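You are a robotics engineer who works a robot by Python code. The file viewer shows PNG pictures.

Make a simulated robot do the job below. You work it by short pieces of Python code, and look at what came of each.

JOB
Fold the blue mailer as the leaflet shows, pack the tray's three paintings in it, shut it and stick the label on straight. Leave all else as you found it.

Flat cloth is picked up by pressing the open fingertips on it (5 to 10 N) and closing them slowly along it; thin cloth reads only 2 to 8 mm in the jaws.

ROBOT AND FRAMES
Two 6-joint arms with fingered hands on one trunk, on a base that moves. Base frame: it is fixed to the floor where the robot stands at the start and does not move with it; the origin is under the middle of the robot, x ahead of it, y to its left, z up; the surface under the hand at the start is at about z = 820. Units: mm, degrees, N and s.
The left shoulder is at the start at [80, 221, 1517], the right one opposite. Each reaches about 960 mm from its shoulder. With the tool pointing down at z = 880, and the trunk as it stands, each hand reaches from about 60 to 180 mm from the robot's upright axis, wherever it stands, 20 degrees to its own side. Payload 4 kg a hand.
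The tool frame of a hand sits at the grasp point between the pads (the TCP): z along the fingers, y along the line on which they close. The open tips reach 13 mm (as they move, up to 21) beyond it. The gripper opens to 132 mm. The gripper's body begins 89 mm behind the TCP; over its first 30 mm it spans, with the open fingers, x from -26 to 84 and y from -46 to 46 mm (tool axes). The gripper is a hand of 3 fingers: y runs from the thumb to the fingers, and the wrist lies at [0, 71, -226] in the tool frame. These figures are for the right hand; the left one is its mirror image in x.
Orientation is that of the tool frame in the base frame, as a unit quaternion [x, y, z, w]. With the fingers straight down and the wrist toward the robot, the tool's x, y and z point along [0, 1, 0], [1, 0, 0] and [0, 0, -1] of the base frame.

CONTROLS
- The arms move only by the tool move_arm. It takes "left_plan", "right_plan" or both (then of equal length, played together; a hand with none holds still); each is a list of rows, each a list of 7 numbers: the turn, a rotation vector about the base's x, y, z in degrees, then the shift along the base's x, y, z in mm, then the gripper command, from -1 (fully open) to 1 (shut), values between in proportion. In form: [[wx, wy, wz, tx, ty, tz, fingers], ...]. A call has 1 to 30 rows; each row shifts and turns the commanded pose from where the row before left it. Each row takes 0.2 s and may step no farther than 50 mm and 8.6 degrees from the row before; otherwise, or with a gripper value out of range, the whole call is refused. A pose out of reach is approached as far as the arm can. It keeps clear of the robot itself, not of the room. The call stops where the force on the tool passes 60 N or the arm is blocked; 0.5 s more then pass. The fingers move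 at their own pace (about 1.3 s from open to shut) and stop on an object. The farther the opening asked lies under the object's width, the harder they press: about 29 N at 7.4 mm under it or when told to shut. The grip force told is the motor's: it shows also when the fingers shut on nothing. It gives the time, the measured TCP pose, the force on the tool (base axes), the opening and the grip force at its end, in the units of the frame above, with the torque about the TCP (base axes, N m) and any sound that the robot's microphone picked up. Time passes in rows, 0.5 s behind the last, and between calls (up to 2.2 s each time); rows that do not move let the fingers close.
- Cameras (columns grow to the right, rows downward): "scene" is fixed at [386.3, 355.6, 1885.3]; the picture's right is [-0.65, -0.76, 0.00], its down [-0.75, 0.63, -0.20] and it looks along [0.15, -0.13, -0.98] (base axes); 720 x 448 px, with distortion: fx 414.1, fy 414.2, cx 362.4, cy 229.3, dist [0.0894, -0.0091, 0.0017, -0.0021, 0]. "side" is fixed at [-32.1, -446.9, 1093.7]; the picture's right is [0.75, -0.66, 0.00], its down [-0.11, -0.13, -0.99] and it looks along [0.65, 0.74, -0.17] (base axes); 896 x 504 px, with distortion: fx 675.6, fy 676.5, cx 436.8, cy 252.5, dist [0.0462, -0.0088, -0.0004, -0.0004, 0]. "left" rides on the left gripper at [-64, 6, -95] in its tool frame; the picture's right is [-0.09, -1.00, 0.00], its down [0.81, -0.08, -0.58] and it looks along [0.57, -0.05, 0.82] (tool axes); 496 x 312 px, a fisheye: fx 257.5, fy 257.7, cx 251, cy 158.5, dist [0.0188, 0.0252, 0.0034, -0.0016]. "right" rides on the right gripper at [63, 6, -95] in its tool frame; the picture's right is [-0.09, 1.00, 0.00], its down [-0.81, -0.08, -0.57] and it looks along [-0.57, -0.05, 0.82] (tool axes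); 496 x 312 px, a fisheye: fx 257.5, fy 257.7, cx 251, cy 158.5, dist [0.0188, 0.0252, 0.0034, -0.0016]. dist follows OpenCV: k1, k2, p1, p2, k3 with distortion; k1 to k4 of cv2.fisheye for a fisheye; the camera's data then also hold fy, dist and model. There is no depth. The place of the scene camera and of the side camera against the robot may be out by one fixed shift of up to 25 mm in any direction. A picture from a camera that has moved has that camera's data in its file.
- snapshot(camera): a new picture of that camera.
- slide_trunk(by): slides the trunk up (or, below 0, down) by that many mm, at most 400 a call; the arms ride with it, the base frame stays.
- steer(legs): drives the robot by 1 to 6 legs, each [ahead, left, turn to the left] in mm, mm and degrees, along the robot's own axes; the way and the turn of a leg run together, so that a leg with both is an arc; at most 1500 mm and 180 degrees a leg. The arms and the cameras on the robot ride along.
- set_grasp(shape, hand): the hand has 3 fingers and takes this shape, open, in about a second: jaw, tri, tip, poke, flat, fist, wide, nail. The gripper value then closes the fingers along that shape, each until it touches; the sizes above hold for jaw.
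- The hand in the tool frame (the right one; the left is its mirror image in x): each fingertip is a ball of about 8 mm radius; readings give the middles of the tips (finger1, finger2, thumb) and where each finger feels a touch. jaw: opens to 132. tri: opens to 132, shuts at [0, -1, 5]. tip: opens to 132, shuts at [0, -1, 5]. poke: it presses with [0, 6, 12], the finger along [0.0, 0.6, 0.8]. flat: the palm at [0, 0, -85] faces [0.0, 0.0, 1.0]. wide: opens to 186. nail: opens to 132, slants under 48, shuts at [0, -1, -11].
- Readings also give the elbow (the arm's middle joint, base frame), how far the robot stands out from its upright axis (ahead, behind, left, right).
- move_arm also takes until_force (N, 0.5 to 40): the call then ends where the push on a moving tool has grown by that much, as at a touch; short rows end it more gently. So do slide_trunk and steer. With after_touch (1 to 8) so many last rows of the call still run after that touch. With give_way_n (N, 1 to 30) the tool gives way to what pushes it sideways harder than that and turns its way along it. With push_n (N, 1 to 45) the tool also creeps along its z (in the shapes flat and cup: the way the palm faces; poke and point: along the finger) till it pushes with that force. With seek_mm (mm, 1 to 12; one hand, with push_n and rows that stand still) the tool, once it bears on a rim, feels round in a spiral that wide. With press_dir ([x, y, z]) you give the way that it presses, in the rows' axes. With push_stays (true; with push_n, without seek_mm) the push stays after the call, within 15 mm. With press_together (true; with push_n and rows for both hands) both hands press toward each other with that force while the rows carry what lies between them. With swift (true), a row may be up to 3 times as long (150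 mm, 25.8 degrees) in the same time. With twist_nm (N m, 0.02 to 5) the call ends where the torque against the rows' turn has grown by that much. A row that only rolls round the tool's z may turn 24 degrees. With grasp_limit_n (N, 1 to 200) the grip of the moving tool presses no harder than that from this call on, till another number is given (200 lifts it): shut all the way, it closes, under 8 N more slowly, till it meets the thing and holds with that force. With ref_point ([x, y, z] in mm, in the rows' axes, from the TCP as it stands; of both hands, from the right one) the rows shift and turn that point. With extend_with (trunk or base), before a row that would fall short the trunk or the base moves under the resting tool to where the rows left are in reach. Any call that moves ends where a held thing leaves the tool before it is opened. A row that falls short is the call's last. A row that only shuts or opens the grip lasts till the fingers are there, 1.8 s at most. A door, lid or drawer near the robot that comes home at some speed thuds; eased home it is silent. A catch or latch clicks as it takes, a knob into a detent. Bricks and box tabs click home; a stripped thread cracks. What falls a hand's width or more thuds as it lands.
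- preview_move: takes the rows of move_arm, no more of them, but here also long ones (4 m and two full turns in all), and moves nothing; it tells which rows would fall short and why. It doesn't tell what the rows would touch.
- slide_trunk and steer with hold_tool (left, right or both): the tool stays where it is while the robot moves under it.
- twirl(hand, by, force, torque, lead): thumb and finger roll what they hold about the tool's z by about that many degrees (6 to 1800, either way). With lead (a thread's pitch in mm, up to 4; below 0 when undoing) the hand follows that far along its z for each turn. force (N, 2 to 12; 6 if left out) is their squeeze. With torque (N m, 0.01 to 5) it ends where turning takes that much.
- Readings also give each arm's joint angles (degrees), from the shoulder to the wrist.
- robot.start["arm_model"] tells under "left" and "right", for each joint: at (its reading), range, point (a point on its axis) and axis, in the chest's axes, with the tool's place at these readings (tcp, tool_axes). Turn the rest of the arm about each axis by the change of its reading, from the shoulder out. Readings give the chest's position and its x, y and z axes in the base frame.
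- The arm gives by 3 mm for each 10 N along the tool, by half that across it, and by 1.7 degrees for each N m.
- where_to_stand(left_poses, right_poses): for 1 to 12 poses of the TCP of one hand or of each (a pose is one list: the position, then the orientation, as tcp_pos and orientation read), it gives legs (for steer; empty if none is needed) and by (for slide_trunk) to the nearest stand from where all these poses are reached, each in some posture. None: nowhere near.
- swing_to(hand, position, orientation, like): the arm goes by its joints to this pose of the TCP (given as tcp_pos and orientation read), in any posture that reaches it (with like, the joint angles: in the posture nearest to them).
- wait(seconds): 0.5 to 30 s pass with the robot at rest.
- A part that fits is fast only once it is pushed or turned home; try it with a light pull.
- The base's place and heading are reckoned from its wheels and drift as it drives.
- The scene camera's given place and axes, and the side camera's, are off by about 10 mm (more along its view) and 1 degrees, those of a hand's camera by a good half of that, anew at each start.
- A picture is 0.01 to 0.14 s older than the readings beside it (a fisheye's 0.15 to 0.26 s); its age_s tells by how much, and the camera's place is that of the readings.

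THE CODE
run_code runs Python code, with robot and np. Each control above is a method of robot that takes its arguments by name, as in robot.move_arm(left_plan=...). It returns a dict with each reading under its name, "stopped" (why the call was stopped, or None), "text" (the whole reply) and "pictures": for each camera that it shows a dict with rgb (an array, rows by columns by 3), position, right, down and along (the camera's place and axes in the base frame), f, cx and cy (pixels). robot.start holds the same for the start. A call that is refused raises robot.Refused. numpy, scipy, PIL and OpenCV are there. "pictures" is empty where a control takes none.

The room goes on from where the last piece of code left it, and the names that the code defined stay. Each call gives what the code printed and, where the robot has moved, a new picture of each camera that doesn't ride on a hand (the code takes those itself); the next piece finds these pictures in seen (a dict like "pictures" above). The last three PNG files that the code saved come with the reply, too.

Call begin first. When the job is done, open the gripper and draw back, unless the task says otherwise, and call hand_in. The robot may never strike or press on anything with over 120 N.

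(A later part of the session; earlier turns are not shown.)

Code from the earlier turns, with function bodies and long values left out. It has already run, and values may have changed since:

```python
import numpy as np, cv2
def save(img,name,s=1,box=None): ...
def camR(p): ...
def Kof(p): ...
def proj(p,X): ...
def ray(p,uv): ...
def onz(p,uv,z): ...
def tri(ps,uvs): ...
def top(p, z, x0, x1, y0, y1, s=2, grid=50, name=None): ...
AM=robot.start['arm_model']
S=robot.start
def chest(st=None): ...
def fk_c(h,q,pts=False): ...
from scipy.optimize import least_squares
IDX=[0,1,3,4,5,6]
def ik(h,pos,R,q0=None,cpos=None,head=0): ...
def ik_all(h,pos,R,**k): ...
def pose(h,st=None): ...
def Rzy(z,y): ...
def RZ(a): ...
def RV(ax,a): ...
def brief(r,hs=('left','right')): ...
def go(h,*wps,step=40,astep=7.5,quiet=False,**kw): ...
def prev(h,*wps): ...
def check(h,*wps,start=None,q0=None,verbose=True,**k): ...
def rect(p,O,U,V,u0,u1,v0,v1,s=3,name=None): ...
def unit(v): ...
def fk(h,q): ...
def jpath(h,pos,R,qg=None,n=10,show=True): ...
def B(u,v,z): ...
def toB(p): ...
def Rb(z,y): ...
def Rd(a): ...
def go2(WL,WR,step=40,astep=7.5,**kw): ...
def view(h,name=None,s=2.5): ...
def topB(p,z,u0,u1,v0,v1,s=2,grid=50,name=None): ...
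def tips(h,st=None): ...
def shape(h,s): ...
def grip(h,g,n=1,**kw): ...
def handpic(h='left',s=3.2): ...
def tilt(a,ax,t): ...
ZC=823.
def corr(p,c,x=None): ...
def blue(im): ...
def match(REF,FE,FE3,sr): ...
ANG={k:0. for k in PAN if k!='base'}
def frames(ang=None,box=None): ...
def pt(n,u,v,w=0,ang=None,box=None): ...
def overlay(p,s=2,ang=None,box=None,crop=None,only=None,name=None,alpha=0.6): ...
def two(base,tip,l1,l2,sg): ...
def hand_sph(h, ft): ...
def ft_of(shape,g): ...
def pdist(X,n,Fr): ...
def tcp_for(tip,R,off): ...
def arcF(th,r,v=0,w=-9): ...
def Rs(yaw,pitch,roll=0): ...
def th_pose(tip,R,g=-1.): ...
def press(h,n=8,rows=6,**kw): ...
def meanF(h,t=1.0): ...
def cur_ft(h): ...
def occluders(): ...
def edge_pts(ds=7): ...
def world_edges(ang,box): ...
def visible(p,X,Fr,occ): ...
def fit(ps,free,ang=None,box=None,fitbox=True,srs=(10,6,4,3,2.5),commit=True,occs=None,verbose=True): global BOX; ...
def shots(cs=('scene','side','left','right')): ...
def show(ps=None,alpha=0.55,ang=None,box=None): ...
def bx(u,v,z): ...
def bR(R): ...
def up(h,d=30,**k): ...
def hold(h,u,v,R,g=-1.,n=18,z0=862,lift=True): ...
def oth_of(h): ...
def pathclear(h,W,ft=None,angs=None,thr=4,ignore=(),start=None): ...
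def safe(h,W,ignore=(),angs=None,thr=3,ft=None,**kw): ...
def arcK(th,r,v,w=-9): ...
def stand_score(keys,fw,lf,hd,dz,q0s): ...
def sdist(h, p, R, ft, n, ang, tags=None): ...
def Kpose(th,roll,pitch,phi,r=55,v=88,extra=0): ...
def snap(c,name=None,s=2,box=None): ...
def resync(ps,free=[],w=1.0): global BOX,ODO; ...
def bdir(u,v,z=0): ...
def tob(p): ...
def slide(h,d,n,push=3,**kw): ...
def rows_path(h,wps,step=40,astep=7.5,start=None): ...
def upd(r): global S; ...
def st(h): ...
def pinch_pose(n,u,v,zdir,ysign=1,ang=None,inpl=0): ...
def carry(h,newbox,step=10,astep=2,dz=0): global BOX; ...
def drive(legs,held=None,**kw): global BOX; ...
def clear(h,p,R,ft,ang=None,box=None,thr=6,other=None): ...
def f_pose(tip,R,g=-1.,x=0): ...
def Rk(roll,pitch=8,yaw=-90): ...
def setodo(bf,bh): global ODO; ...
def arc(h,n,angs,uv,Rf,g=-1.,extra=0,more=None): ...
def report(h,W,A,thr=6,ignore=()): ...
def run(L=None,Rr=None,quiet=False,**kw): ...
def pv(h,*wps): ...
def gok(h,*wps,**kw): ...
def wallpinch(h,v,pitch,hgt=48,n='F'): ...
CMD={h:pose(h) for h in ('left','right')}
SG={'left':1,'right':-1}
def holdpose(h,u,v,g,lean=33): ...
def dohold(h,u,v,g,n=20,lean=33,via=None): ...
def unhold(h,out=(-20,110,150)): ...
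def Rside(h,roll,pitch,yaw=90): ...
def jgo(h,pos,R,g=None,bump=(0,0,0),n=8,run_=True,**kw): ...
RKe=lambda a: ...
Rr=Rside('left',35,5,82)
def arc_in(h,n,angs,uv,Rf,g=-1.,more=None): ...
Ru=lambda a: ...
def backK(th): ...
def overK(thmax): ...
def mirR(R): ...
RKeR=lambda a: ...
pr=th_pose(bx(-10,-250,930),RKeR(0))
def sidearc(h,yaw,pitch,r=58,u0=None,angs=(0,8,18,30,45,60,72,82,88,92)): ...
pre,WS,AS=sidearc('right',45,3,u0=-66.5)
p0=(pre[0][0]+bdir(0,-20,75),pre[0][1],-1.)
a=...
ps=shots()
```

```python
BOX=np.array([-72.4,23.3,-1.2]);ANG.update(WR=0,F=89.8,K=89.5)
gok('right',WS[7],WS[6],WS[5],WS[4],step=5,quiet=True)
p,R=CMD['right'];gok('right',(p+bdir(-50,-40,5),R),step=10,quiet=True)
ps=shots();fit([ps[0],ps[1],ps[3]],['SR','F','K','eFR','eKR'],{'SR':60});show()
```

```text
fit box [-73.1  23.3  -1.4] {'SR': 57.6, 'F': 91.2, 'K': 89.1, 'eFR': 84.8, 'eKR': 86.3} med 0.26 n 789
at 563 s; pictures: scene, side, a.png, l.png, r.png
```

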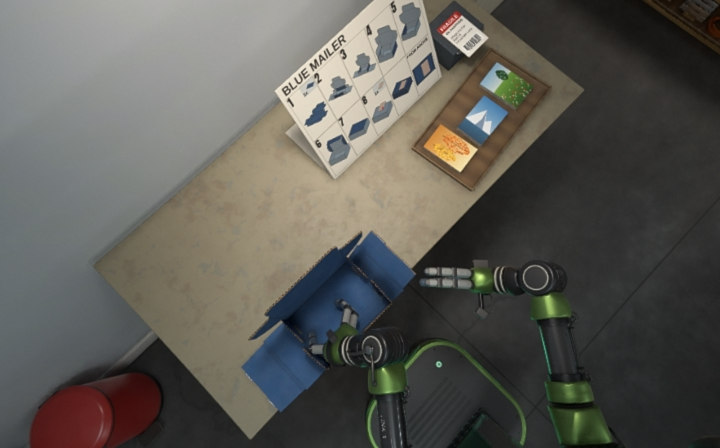

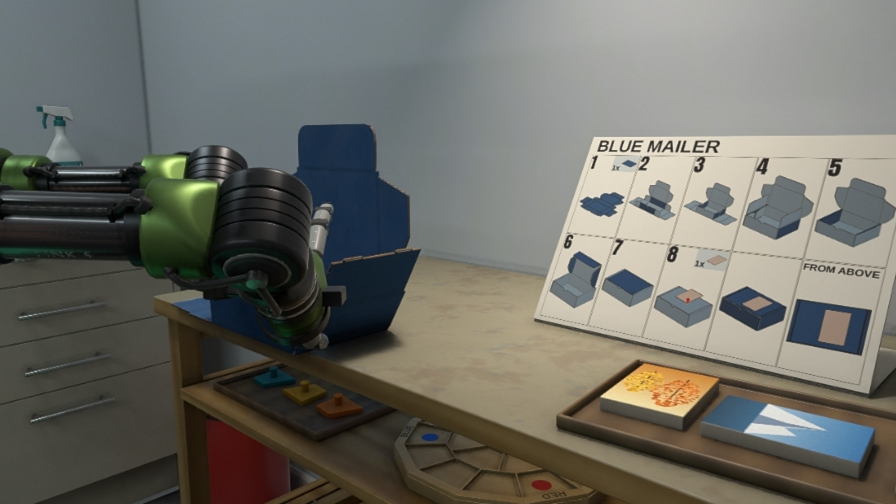

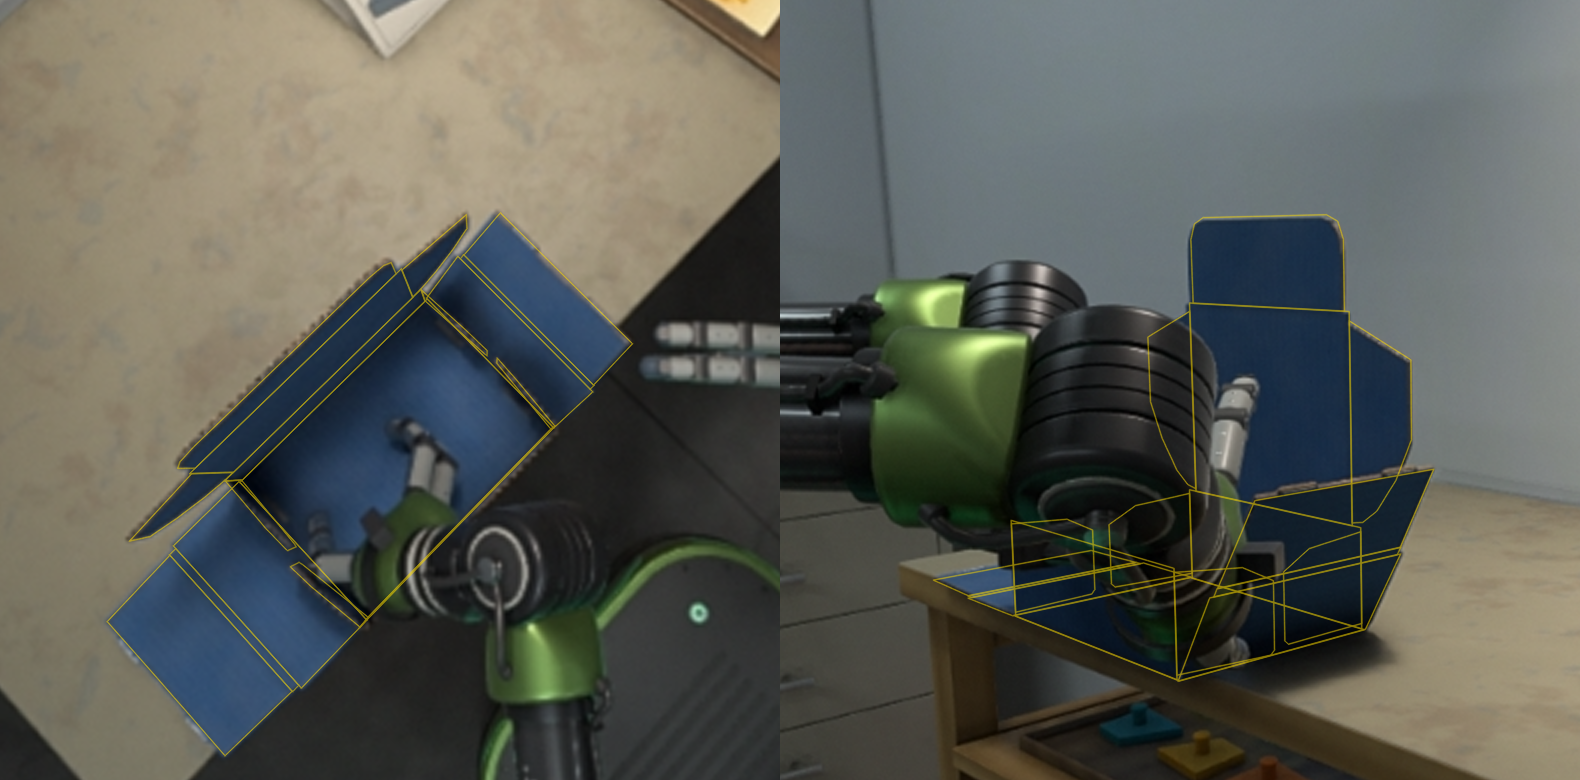

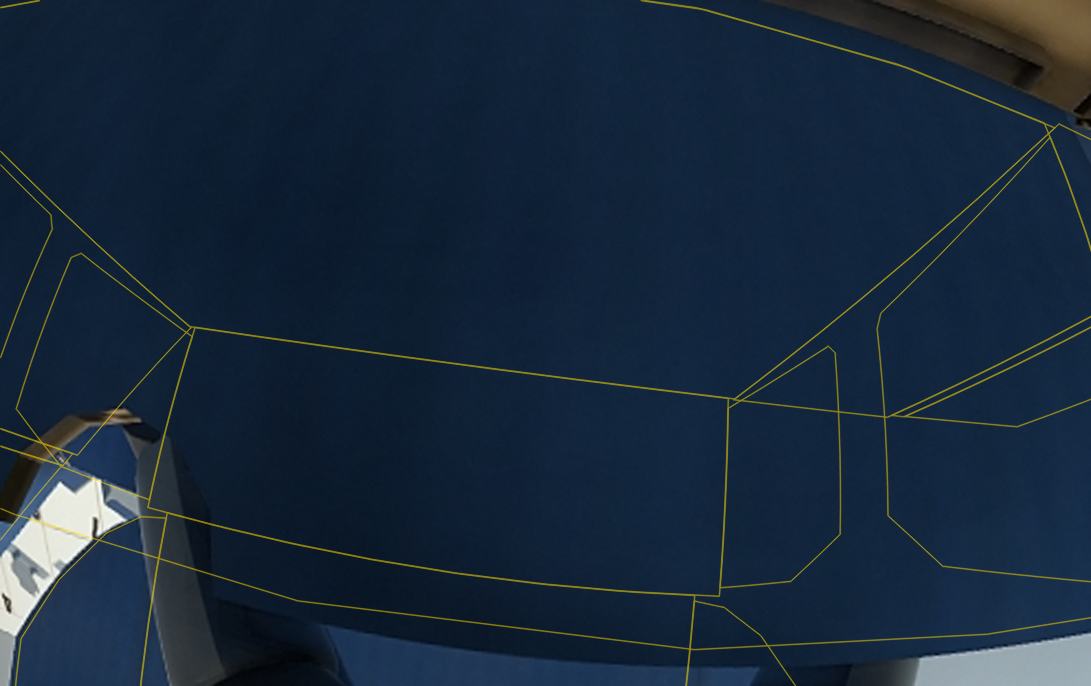

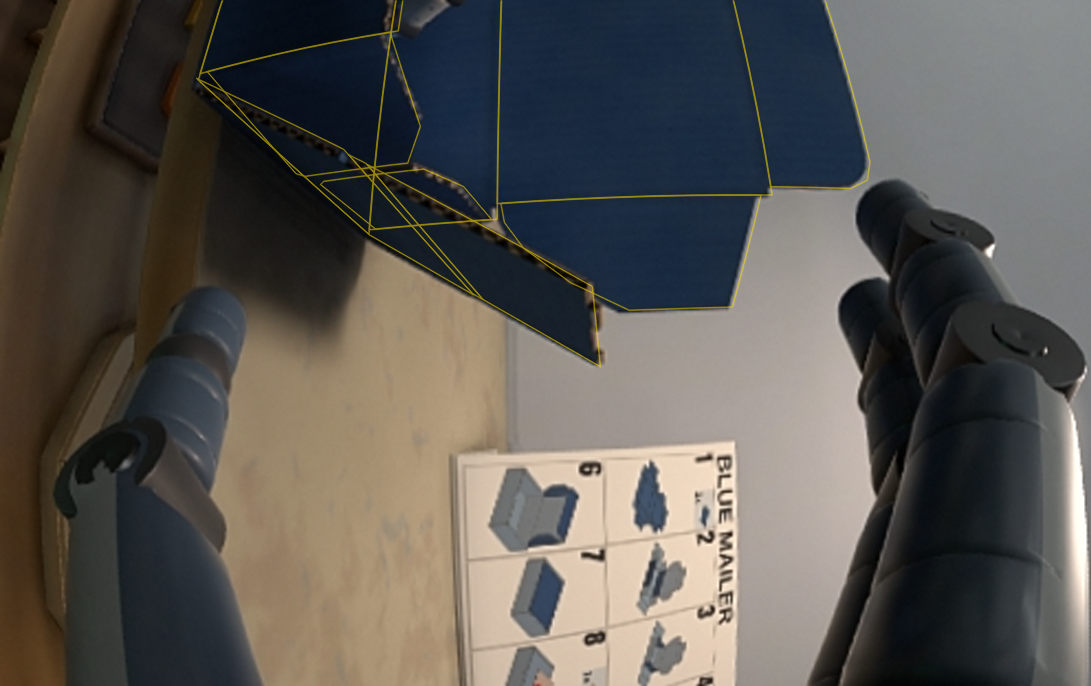

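```python
def Rroll(h,th,lean): return RV(bdir(1,0),SG[h]*th)@Rside(h,0,0,90-lean)
def rollpose(h,S_,phi,th,r=48,lean=20,u=0,tgap=0,fgap=0,split=.5,opening=None):
    s=SG[h];sn='L' if s>0 else 'R';an={'S'+sn:S_,'M'+sn:phi*split,'I'+sn:phi*(1-split)}
    R=Rroll(h,th,lean);Fr=frames(an);Ri,ti=Fr['I'+sn];Rs_,ts=Fr['S'+sn]
    def ev(x):
        p=bx(x[0],x[1],x[2]);w=x[3]
        F=[(p+R@np.array([xx,w/2+8,4.5])-ti)@Ri for xx in (-12,12)]
        T=(p+R@np.array([0,-w/2-9,3.5])-ts)@Rs_
        f=max(F,key=lambda q:q[2]);fm=(F[0]+F[1])/2
        e4=(-T[2]-9-tgap) if opening is None else w-opening
        return [fm[0]-u,s*f[1]-187.3-r,-f[2]-9-fgap,e4],T
    x=least_squares(lambda x:ev(x)[0],[0,s*100,890,70]).x
    T=ev(x)[1]
    return (bx(*x[:3]),R,1-x[3]/66),an,(round(x[3],1),round(s*T[1]-108.5,1),round(-T[2]-9,1))
RP=[(60,0,0,80),(75,0,5,80),(91,0,10,80),(91,22,22,None),(91,45,35,None),(91,68,47,None),(91,90,57,None),(91,112,66,None),(91,135,74,None),(91,150,78,None),(91,165,82,None),(90,180,85,None)]
def rollpath(h,lean,RP=RP,**k):
    W=[];A=[];I=[]
    for S_,phi,th,op in RP:
        w,a,i=rollpose(h,S_,phi,th,lean=lean,opening=op,tgap=(6 if phi<30 else 1),**k);W.append(w);A.append(a);I.append(i)
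    return W,A,I
for lean in (0,20):
    W,A,I=rollpath('left',lean)
    q=np.array(S['left_joint angles'],float)
    for w,a,i in zip(W,A,I):
        c=clear('left',w[0],w[1],ft_of('jaw',w[2]),a,thr=4)
        q,e=ik('left',w[0],w[1],q)
        print([round(v) for v in a.values()],i,np.round(tob(w[0])),np.round(q)[IDX],round(e),np.round(tob(w[0]+w[1]@[0,71,-226])),c)
```

```text
[60, 0, 0] (np.float64(80.0), np.float64(43.3), np.float64(49.4)) [  0. 184. 879.] [  20.   22.   48.   46.  -93. -119.] 0 [  0. 410. 950.] {'IL:f3': 0.0, 'table:t1': -10.0, 'table:t2': -10.0, 'table:t3': -5.0}
[75, 0, 0] (np.float64(80.0), np.float64(36.0), np.float64(34.1)) [  0. 159. 895.] [  16.   17.   62.   43.  -94. -110.] 0 [  0. 378. 985.] {'IL:f3': 0.0}
[91, 0, 0] (np.float64(80.0), np.float64(31.2), np.float64(16.2)) [  0. 128. 902.] [  11.   14.   71.   39.  -94. -103.] 0 [   0.  338. 1012.] {'IL:f3': 0.0}
[91, 11, 11] (np.float64(52.8), np.float64(61.8), np.float64(6.0)) [ -0. 112. 918.] [  6.  12.  83.  28. -98. -94.] 0 [  -0.  295. 1069.] {'eFL:t3': 4.0, 'IL:f3': 0.0}
[91, 22, 22] (np.float64(53.4), np.float64(60.8), np.float64(1.0)) [ -0. 100. 914.] [  -0.   11.   90.   15. -101.  -88.] 0 [  -0.  244. 1102.] {'eFL:t3': 2.0, 'eKL:t3': 3.0, 'SL:t3': 1.0, 'IL:f3': 0.0}
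[91, 34, 34] (np.float64(58.4), np.float64(52.3), np.float64(1.0)) [  0.  92. 903.] [  -6.   12.   91.    3. -103.  -84.] 0 [  -0.  194. 1117.] {'eFL:t3': -4.0, 'eKL:t3': 1.0, 'SL:t3': 1.0, 'IL:f3': -0.0}
[91, 45, 45] (np.float64(58.1), np.float64(44.6), np.float64(1.0)) [  0.  88. 890.] [ -12.   13.   91.   -7. -105.  -81.] 0 [   0.  151. 1119.] {'eFL:t3': -4.0, 'eKL:t3': 1.0, 'SL:t3': 1.0, 'IL:f3': 0.0}
[91, 56, 56] (np.float64(52.6), np.float64(37.7), np.float64(1.0)) [  0.  87. 877.] [ -16.   14.   88.  -16. -106.  -79.] 0 [   0.  114. 1113.] {'eFL:t3': -4.0, 'eKL:t3': 1.0, 'SL:t3': 1.0, 'IL:f3': 0.0}
[91, 68, 68] (np.float64(41.9), np.float64(30.8), np.float64(1.0)) [ -0.  90. 865.] [ -20.   15.   85.  -24. -106.  -77.] 0 [  -0.   84. 1101.] {'eFL:t3': -4.0, 'eKL:t3': 1.0, 'SL:t3': 1.0, 'IL:f3': -0.0}
[91, 75, 75] (np.float64(32.4), np.float64(26.6), np.float64(1.0)) [  0.  94. 857.] [ -21.   16.   82.  -27. -106.  -76.] 0 [  -0.   72. 1093.] {'eFL:t3': -4.0, 'eKL:t3': 1.0, 'SL:t3': 1.0, 'IL:f3': 0.0}
[91, 82, 82] (np.float64(21.2), np.float64(23.9), np.float64(1.0)) [  0.  99. 852.] [ -22.   16.   80.  -31. -107.  -76.] 0 [   0.   60. 1086.] {'eFL:t3': -4.0, 'eKL:t3': 1.0, 'SL:t3': 1.0, 'IL:f3': -0.0}
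[90, 90, 90] (np.float64(8.8), np.float64(22.7), np.float64(1.0)) [ -0. 105. 849.] [ -23.   17.   79.  -34. -107.  -75.] 0 [  -0.   54. 1081.] {'eFL:t3': -3.0, 'eKL:t3': 2.0, 'SL:t3': 1.0, 'IL:f3': 0.0}
[60, 0, 0] (np.float64(80.0), np.float64(45.3), np.float64(52.9)) [ -2. 188. 879.] [  22.    7.   69.   50.  -84. -103.] 0 [-79. 400. 950.] {'IL:f3': -0.0, 'table:t1': -10.0, 'table:t2': -10.0, 'table:t3': -5.0}
[75, 0, 0] (np.float64(80.0), np.float64(37.4), np.float64(37.9)) [ -2. 162. 895.] [ 18.   4.  79.  46. -84. -96.] 0 [-79. 368. 984.] {'IL:f3': -0.0}
[91, 0, 0] (np.float64(80.0), np.float64(31.8), np.float64(20.2)) [ -2. 132. 903.] [ 13.   1.  87.  41. -82. -89.] 0 [ -79.  329. 1010.] {'IL:f3': 0.0}
[91, 11, 11] (np.float64(42.2), np.float64(73.1), np.float64(6.0)) [ -2. 114. 924.] [  6.  -1.  99.  27. -86. -80.] 0 [ -79.  284. 1070.] {'IL:f3': 0.0}
[91, 22, 22] (np.float64(47.4), np.float64(68.0), np.float64(1.0)) [ -2. 101. 919.] [ -1.  -1. 104.  13. -88. -74.] 0 [ -79.  234. 1099.] {'SL:t3': 1.0, 'ML:t3': 2.0, 'IL:f3': -0.0}
[91, 34, 34] (np.float64(54.5), np.float64(57.9), np.float64(1.0)) [ -2.  93. 907.] [ -9.  -0. 105.  -1. -90. -70.] 0 [ -79.  186. 1111.] {'eFL:t3': -1.0, 'eKL:t3': 2.0, 'SL:t3': 1.0, 'IL:f3': -0.0}
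[91, 45, 45] (np.float64(55.4), np.float64(49.5), np.float64(1.0)) [ -2.  89. 894.] [-15.   1. 104. -12. -92. -66.] 0 [ -79.  145. 1111.] {'eFL:t3': -5.0, 'eKL:t3': 1.0, 'SL:t3': 1.0, 'IL:f3': 0.0}
[91, 56, 56] (np.float64(50.7), np.float64(42.1), np.float64(1.0)) [ -2.  88. 881.] [-20.   2. 101. -21. -94. -64.] 0 [ -79.  109. 1104.] {'eFL:t3': -4.0, 'eKL:t3': 1.0, 'SL:t3': 1.0, 'IL:f3': -0.0}
[91, 68, 68] (np.float64(40.6), np.float64(35.0), np.float64(1.0)) [ -2.  91. 868.] [-24.   4.  98. -29. -95. -62.] 0 [ -79.   81. 1092.] {'eFL:t3': -4.0, 'eKL:t3': 1.0, 'SL:t3': 1.0, 'IL:f3': 0.0}
[91, 75, 75] (np.float64(31.5), np.float64(30.7), np.float64(1.0)) [ -2.  94. 861.] [-25.   4.  96. -33. -96. -62.] 0 [ -79.   69. 1084.] {'eFL:t3': -4.0, 'eKL:t3': 1.0, 'SL:t3': 1.0, 'IL:f3': -0.0}
[91, 82, 82] (np.float64(20.5), np.float64(28.0), np.float64(1.0)) [ -2.  99. 856.] [-27.   5.  94. -37. -96. -61.] 0 [ -79.   59. 1076.] {'eFL:t3': -4.0, 'eKL:t3': 1.0, 'SL:t3': 1.0, 'IL:f3': -0.0}
[90, 90, 90] (np.float64(9.2), np.float64(18.6), np.float64(1.0)) [ -2. 105. 845.] [-27.   5.  91. -39. -96. -60.] 0 [ -79.   53. 1063.] {'eFL:t3': -4.0, 'eKL:t3': 2.0, 'SL:t3': 1.0, 'IL:f3': -0.0}
at 563 s; pictures: none, as the robot has not moved
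```

```python
def holdpose2(h,u,v,g,a,lean):
    # a: extra yaw (thumb swings to the back), lean about the closing line
    s_=SG[h];sp=(1-g)*66+17
    R=RZ(-s_*a)@RV(bdir(1,0),-s_*np.degrees(12*np.sin(np.radians(lean))/sp))@RV(bdir(0,1),-lean)@bR(Rd(-90*s_))
    return bx(u,v,ZC+9)-R@[-6*s_*np.sign(lean),0,4.5],R,g
for a,lean,u,v,g in [(0,33,-3,-48,0),(30,20,-3,-52,0),(45,15,-3,-55,0),(60,10,-3,-58,0),(80,0,-3,-65,0),(-30,33,-3,-52,0),(-45,33,-3,-52,0)]:
    p,R,g=holdpose2('right',u,v,g,a,lean)
    q,e=ik('right',p,R,[0,0,0,90,-20,-90,-60])
    c=clear('right',p,R,ft_of('jaw',g),thr=8)
    print(a,lean,np.round(q)[IDX],round(e),'wrist',np.round(tob(p+R@[0,71,-226])),'th',np.round(tob(p+R@[0,-42,4])),{k:v for k,v in c.items() if k[:4] not in('base','tabl')})
print(AM['right']['range'])
```

```text
0 33 [-32.   0.  92. -46. -91. -44.] 0 wrist [-124.    7. 1034.] th [  2. -90. 832.] {'eFR:t1': -11.0, 'eFR:t2': -10.0, 'eFR:t3': 2.0}
30 20 [-25.   1.  95. -37. -77. -83.] 0 wrist [ -96.  -37. 1054.] th [ 23. -86. 832.] {'F:cam': -2.0, 'eFR:cam': 2.0, 'eKR:t1': -9.0, 'eKR:t2': -9.0, 'eKR:t3': 2.0}
45 15 [ -22.    1.   95.  -32.  -71. -102.] 0 wrist [ -85.  -49. 1059.] th [ 31. -81. 832.] {'F:f1': 7.0, 'F:f2': 8.0, 'F:cam': 5.0, 'eFR:cam': 7.0, 'eKR:t1': -7.0, 'eKR:t2': -6.0, 'eKR:t3': 7.0}
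60 10 [ -21.    2.   94.  -27.  -67. -120.] 0 wrist [ -77.  -55. 1062.] th [ 36. -74. 832.] {'F:f1': 3.0, 'F:f2': 4.0, 'eKR:t1': 5.0, 'eKR:t2': 6.0}
80 0 [ -21.    3.   94.  -23.  -63. -143.] 0 wrist [ -73.  -53. 1062.] th [ 38. -72. 832.] {'F:f1': -0.0, 'F:f2': 1.0}
-30 33 [ -35.   11.   79.  -42. -112.  -19.] 0 wrist [ -80.   56. 1034.] th [-20. -91. 832.] {'F:t1': 5.0, 'F:cam': -0.0, 'eFR:t1': 1.0, 'eFR:t2': 2.0, 'eFR:t3': 7.0}
-45 33 [ -34.   15.   73.  -36. -115.   -5.] 16 wrist [ -49.   72. 1034.] th [-29. -85. 832.] {'F:t1': -1.0, 'F:t2': 0.0, 'F:cam': -18.0}
[[-107.0, 107.0], [-66.0, 124.0], [0.0, 0.0], [2.0, 147.0], [-164.0, 164.0], [-115.0, 115.0], [-172.0, 172.0]]
at 563 s; pictures: none, as the robot has not moved
```

```python
def dohold2(h,u,v,g,a,lean,n=15):
    p,R,g=holdpose2(h,u,v,g,a,lean)
    safe(h,[(p+[0,0,110],R,g)],step=30);upd(robot.wait(seconds=.6))
    safe(h,[(p+[0,0,40],R,g),(p+[0,0,6],R,g)],ignore=('base','table'),step=20,thr=2)
    press(h,n,rows=8,press_dir=[0,0,-1],quiet=True);st(h)
BOX=np.array([-72.6,23.3,-1.3]);ANG.update(F=90)
unhold('left')
pre,WS,AS=sidearc('left',45,3)
p0=(pre[0][0]+bdir(0,30,110),pre[0][1],-1.)
W=jgo('left',p0[0],p0[1],-1.,bump=(0,20,40),run_=False)
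print(pathclear('left',W,None,None,3,()),pv('left',*W))
safe('left',W,step=35)
p,R,g=holdpose2('right',2,-50,0,55,12)
print(clear('right',p,R,ft_of('jaw',g),thr=8))
pr,Rr=CMD['right']
safe('right',[(pr+bdir(-10,-20,130),Rr)],step=30)
W=jgo('right',p+[0,0,150],R,g,bump=(-20,0,50),run_=False)
print(pathclear('right',W,None,None,3,()),pv('right',*W))
safe('right',W,step=35)
dohold2('right',2,-50,0,55,12)
ps=shots();fit(ps,['K','F','SR']);show()
```

```text
Traceback (most recent call last):
  File "code102", line 7, in <module>
    unhold('left')
    ~~~~~~^^^^^^^^
  File "code73", line 13, in unhold
    p,R=pose(h);go(h,(p+[0,0,12],R),step=4,quiet=True);p,R=pose(h)
                ~~^^^^^^^^^^^^^^^^^^^^^^^^^^^^^^^^^^^^
  File "code5", line 39, in go
    return run(rows if h=='left' else None,rows if h=='right' else None,quiet=quiet,**kw)
  File "code68", line 7, in run
    if r['stopped'] and 'until_force' not in kw and 'twist_nm' not in kw: raise RuntimeError('stopped: '+r['stopped'])
                                                                          ^^^^^^^^^^^^^^^^^^^^^^^^^^^^^^^^^^^^^^^^^^^^
RuntimeError: stopped: stopped in row 3 (left hand): the held thing left the tool; the commanded pose is now the measured one
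at 564 s; pictures: scene, side
```

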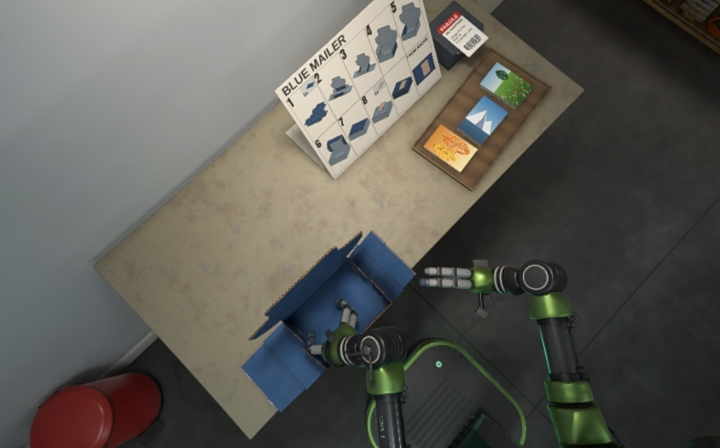

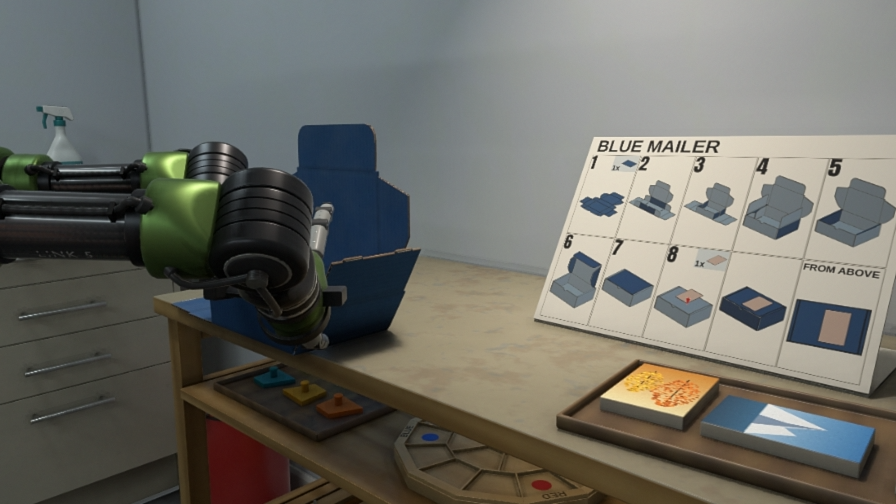

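```python
def unhold(h,out=(-20,110,150)):
    p,R=pose(h)
    try: go(h,(p+[0,0,12],R),step=4,quiet=True)
    except RuntimeError as e:
        if 'held thing' not in str(e): raise
    p,R=pose(h)
    safe(h,[(p+[0,0,95],R),(p+bdir(out[0],SG[h]*out[1],out[2]),R)],ignore=('base','table'),step=25,thr=1)
st('left')
p,R=pose('left');print(pathclear('left',[(p+bdir(0,-12,20),R),(p+bdir(0,-15,110),R)],None,None,3,('base','table')))
gok('left',(p+bdir(0,-12,8),R),(p+bdir(0,-15,110),R),step=15,quiet=True)
p,R=pose('left');safe('left',[(p+bdir(-20,130,50),R)],step=30)
pre,WS,AS=sidearc('left',45,3)
p0=(pre[0][0]+bdir(0,30,110),pre[0][1],-1.)
W=jgo('left',p0[0],p0[1],-1.,bump=(0,20,40),run_=False)
print(pathclear('left',W,None,None,3,()),pv('left',*W))
safe('left',W,step=35)
p,R,g=holdpose2('right',2,-50,0,55,12)
print(clear('right',p,R,ft_of('jaw',g),thr=8))
pr,Rr=CMD['right']
safe('right',[(pr+bdir(-10,-20,130),Rr)],step=30)
W=jgo('right',p+[0,0,150],R,g,bump=(-20,0,50),run_=False)
print(pathclear('right',W,None,None,3,()),pv('right',*W))
safe('right',W,step=35)
dohold2('right',2,-50,0,55,12)
ps=shots();fit(ps,['K','F','SR']);show()
```

```text
left [[-7.0, -13.0, 837.0], [14.0, -13.0, 849.0], [3.0, 82.0, 837.0]] F [ 0.5 -0.4  0. ] None
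{}
edge u -61.2 u0 -72.2
{} left hand would fall short: row 8 (row 8: the arm would meet the robot's body; short by 4.0 mm and 3.0 degrees; the last pose is in reach with the trunk moved by 50.0 mm; with extend_with the robot looks for a place from which the rows are in reach)
left fingertips at the last pose, as now bent (base frame): [[290.0, 585.0, 1033.0], [306.0, 603.0, 1034.0], [294.0, 598.0, 938.0]]
left hand would fall short: row 8 (row 8: the arm would meet the robot's body; short by 4.0 mm and 3.0 degrees; the last pose is in reach with the trunk moved by 50.0 mm; with extend_with the robot looks for a place from which the rows are in reach)
left fingertips at the last pose, as now bent (base frame): [[290.0, 585.0, 1033.0], [306.0, 603.0, 1034.0], [294.0, 598.0, 938.0]]
left maxerr 0.0 at 14/15 min [ -17.  -24.  119.  -36. -103.  -81.] max [ 36.  -4. 126.  47. -88. -74.] end [ 36. -24. 119.  47. -88. -81.] jump 6.0
Traceback (most recent call last):
  File "code103", line 16, in <module>
    safe('left',W,step=35)
    ~~~~^^^^^^^^^^^^^^^^^^
  File "code34", line 18, in safe
    kw.setdefault('quiet',True);r=gok(h,*W,**kw)
                                  ~~~^^^^^^^^^^^
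  File "code68", line 16, in gok
    if t: print(t);check(h,*wps);raise RuntimeError('path out of reach, not run')
                                 ^^^^^^^^^^^^^^^^^^^^^^^^^^^^^^^^^^^^^^^^^^^^^^^^
RuntimeError: path out of reach, not run
at 568 s; pictures: scene, side
```

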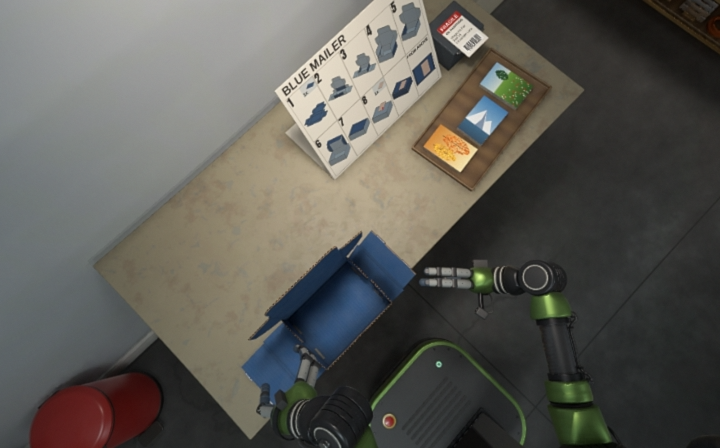

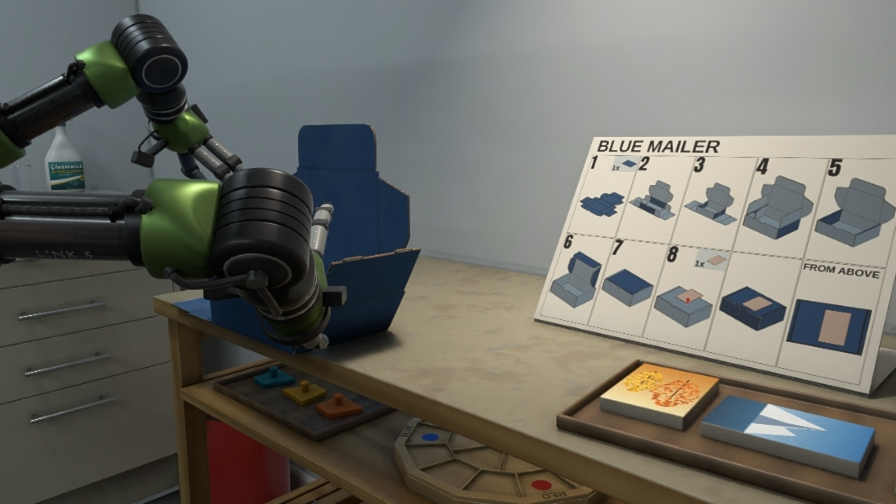

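```python
for yaw in (52,56,60):
    pre,WS,AS=sidearc('left',yaw,3,u0=-73)
    p0=(pre[0][0]+bdir(10,40,90),pre[0][1],-1.)
    W=jgo('left',p0[0],p0[1],-1.,bump=(0,20,40),run_=False)
    t=pv('left',*W,*pre,*WS);print(yaw,pathclear('left',W+pre,None,None,3,()),t)
    if not t: break
safe('left',W,step=35)
p,R,g=holdpose2('right',2,-50,0,55,12)
print(clear('right',p,R,ft_of('jaw',g),thr=8))
pr,Rr=CMD['right']
safe('right',[(pr+bdir(20,-50,130),Rr)],step=30)
W=jgo('right',p+[0,0,150],R,g,bump=(-20,0,50),run_=False)
print(pathclear('right',W,None,None,3,()),pv('right',*W))
safe('right',W,step=35)
dohold2('right',2,-50,0,55,12)
ps=shots();fit(ps,['K','F','SR']);show()
```

```text
edge u -61.2 u0 -73
52 {} None
{'base:f3': 1.0, 'base:t3': 2.0, 'eKR:t1': 7.0, 'table:f3': 3.0, 'table:t3': 4.0}
{} None
right [[-32.0, -30.0, 834.0], [-21.0, -10.0, 838.0], [40.0, -67.0, 835.0]] F [-2.5 -1.8 14.8] [[16.4, 41.6, 13.4], None, [5.3, -46.1, 13.2]]
fit box [-73.4  24.6  -1.3] {'K': 89.0, 'F': 89.7, 'SR': 57.6} med 0.32 n 1037
at 584 s; pictures: scene, side, a.png, l.png, r.png
```

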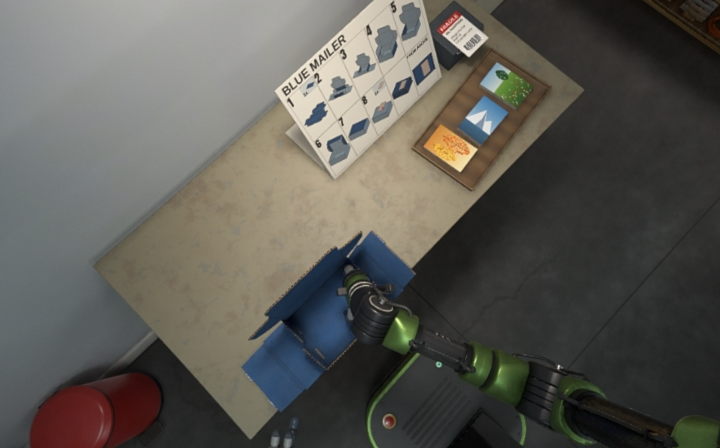

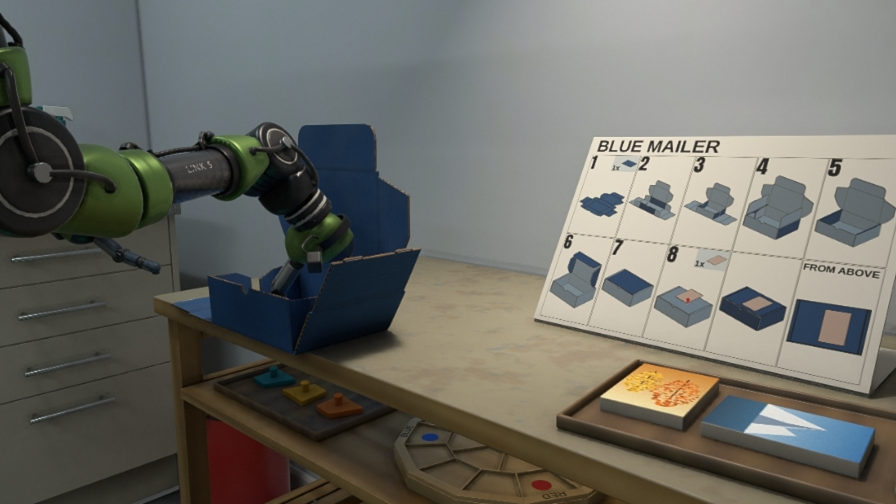

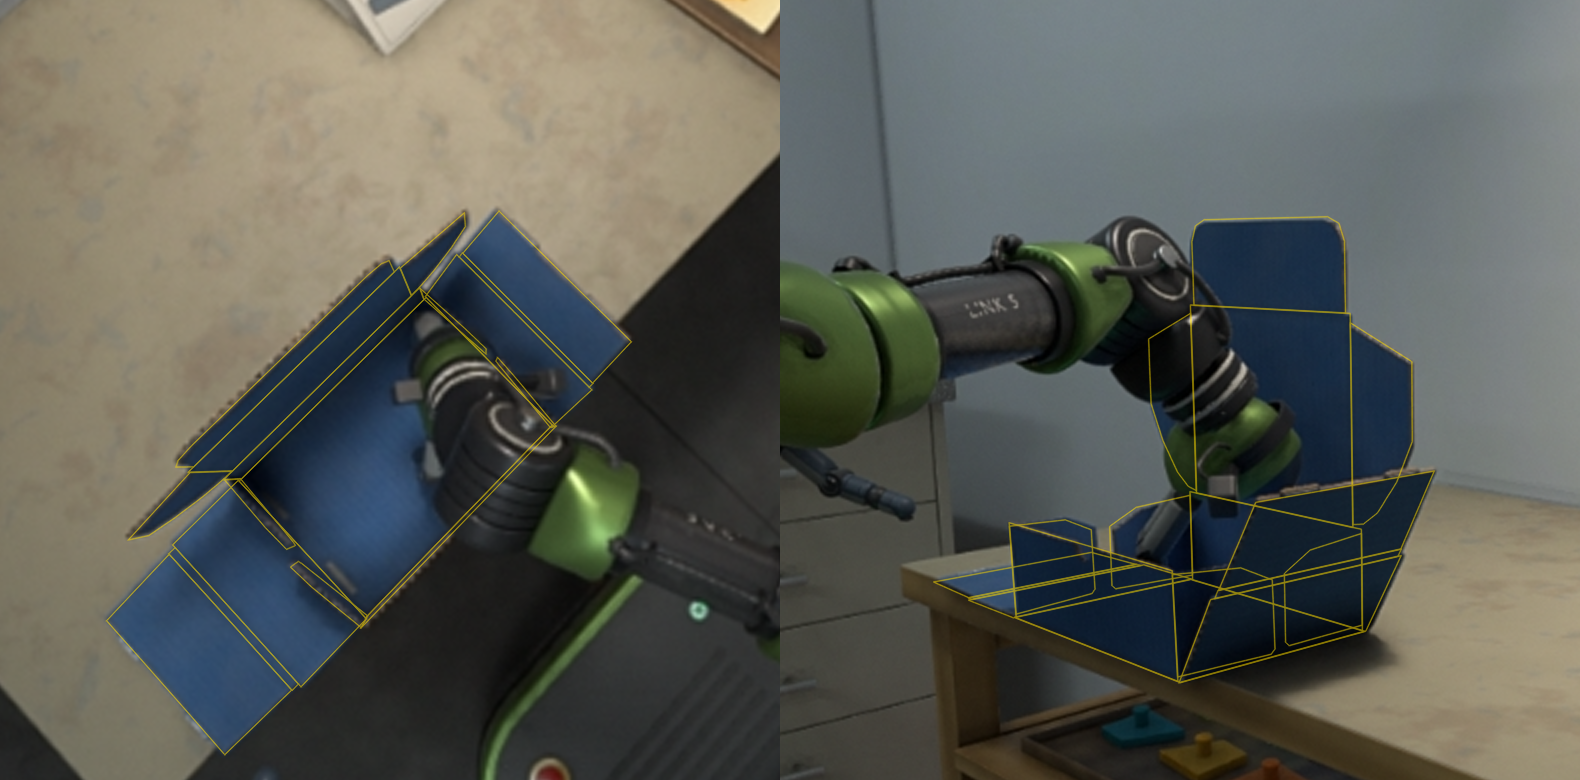

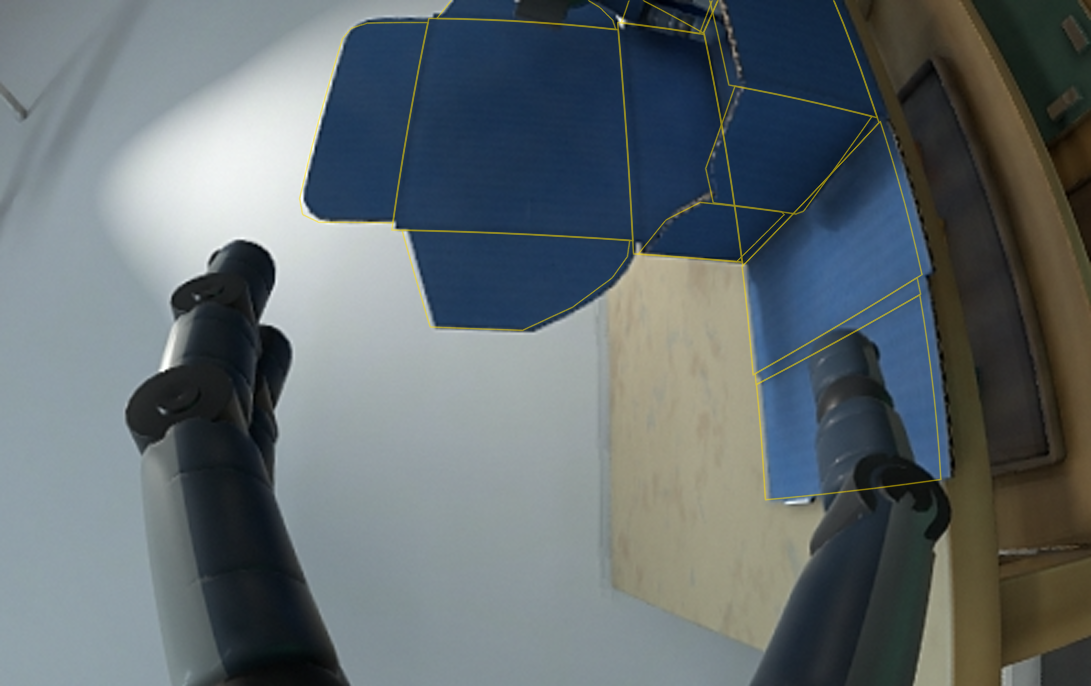

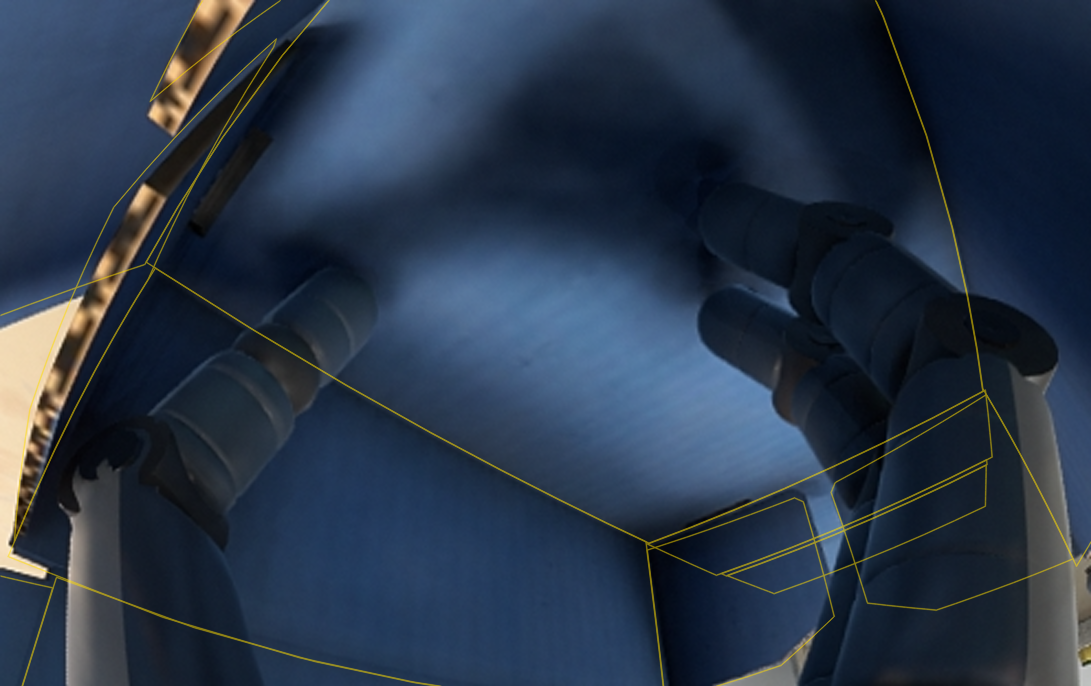

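```python
pre,WS,AS=sidearc('left',52,3,u0=-73)
print(pv('left',*pre,*WS))
safe('left',[pre[0]],step=20)
r=safe('left',[pre[1]],step=5,thr=1,until_force=3);st('left')
gok('left',*WS[:4],step=4,quiet=True);f=meanF('left',.5);print(f,S.get('left_touch'))
a,b=fit([snap('scene'),snap('left')],['SL'],{'SL':30},fitbox=False)
if a['SL']>22:
    for w,a in zip(WS[4:],AS[4:]):
        gok('left',w,step=4,quiet=True);f=meanF('left',.5)
        print(a,f,S.get('left_touch'))
        if np.linalg.norm(f)>6.5: break
ps=shots();fit(ps,['SL','F','K','SR'],{'SL':a['SL']},fitbox=False);show()
```

```text
edge u -60.3 u0 -73
None
left [[-77.0, 153.0, 952.0], [-57.0, 168.0, 953.0], [-72.0, 166.0, 804.0]] F [-1.2  0.5  0.9] [None, None, [6.6, -75.1, 8.8]]
[-1.   0.5 -2.2] [None, None, [-2.5, -67.6, 6.4]]
fit box [-73.4  24.6  -1.3] {'SL': 28.9} med 0.28 n 660
{'SL': 45} [-0.6  1.  -2.1] [None, None, [-2.5, -68.8, 8.4]]
{'SL': 60} [-0.5  1.1 -2.3] [None, None, [-4.6, -70.9, 9.0]]
{'SL': 72} [ 0.3  1.4 -1.4] [None, None, [-4.0, -71.2, 9.7]]
{'SL': 82} [ 0.   1.9 -0.7] [None, None, [-5.4, -74.3, 10.7]]
{'SL': 88} [-0.1  1.5 -0.8] [None, None, [-5.0, -73.5, 10.4]]
{'SL': 92} [-0.2  1.7 -0.5] [None, None, [-5.2, -75.7, 9.8]]
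fit box [-73.4  24.6  -1.3] {'SL': 91.8, 'F': 85.8, 'K': 89.0, 'SR': 57.4} med 0.45 n 974
at 603 s; pictures: scene, side, a.png, l.png, r.png
```

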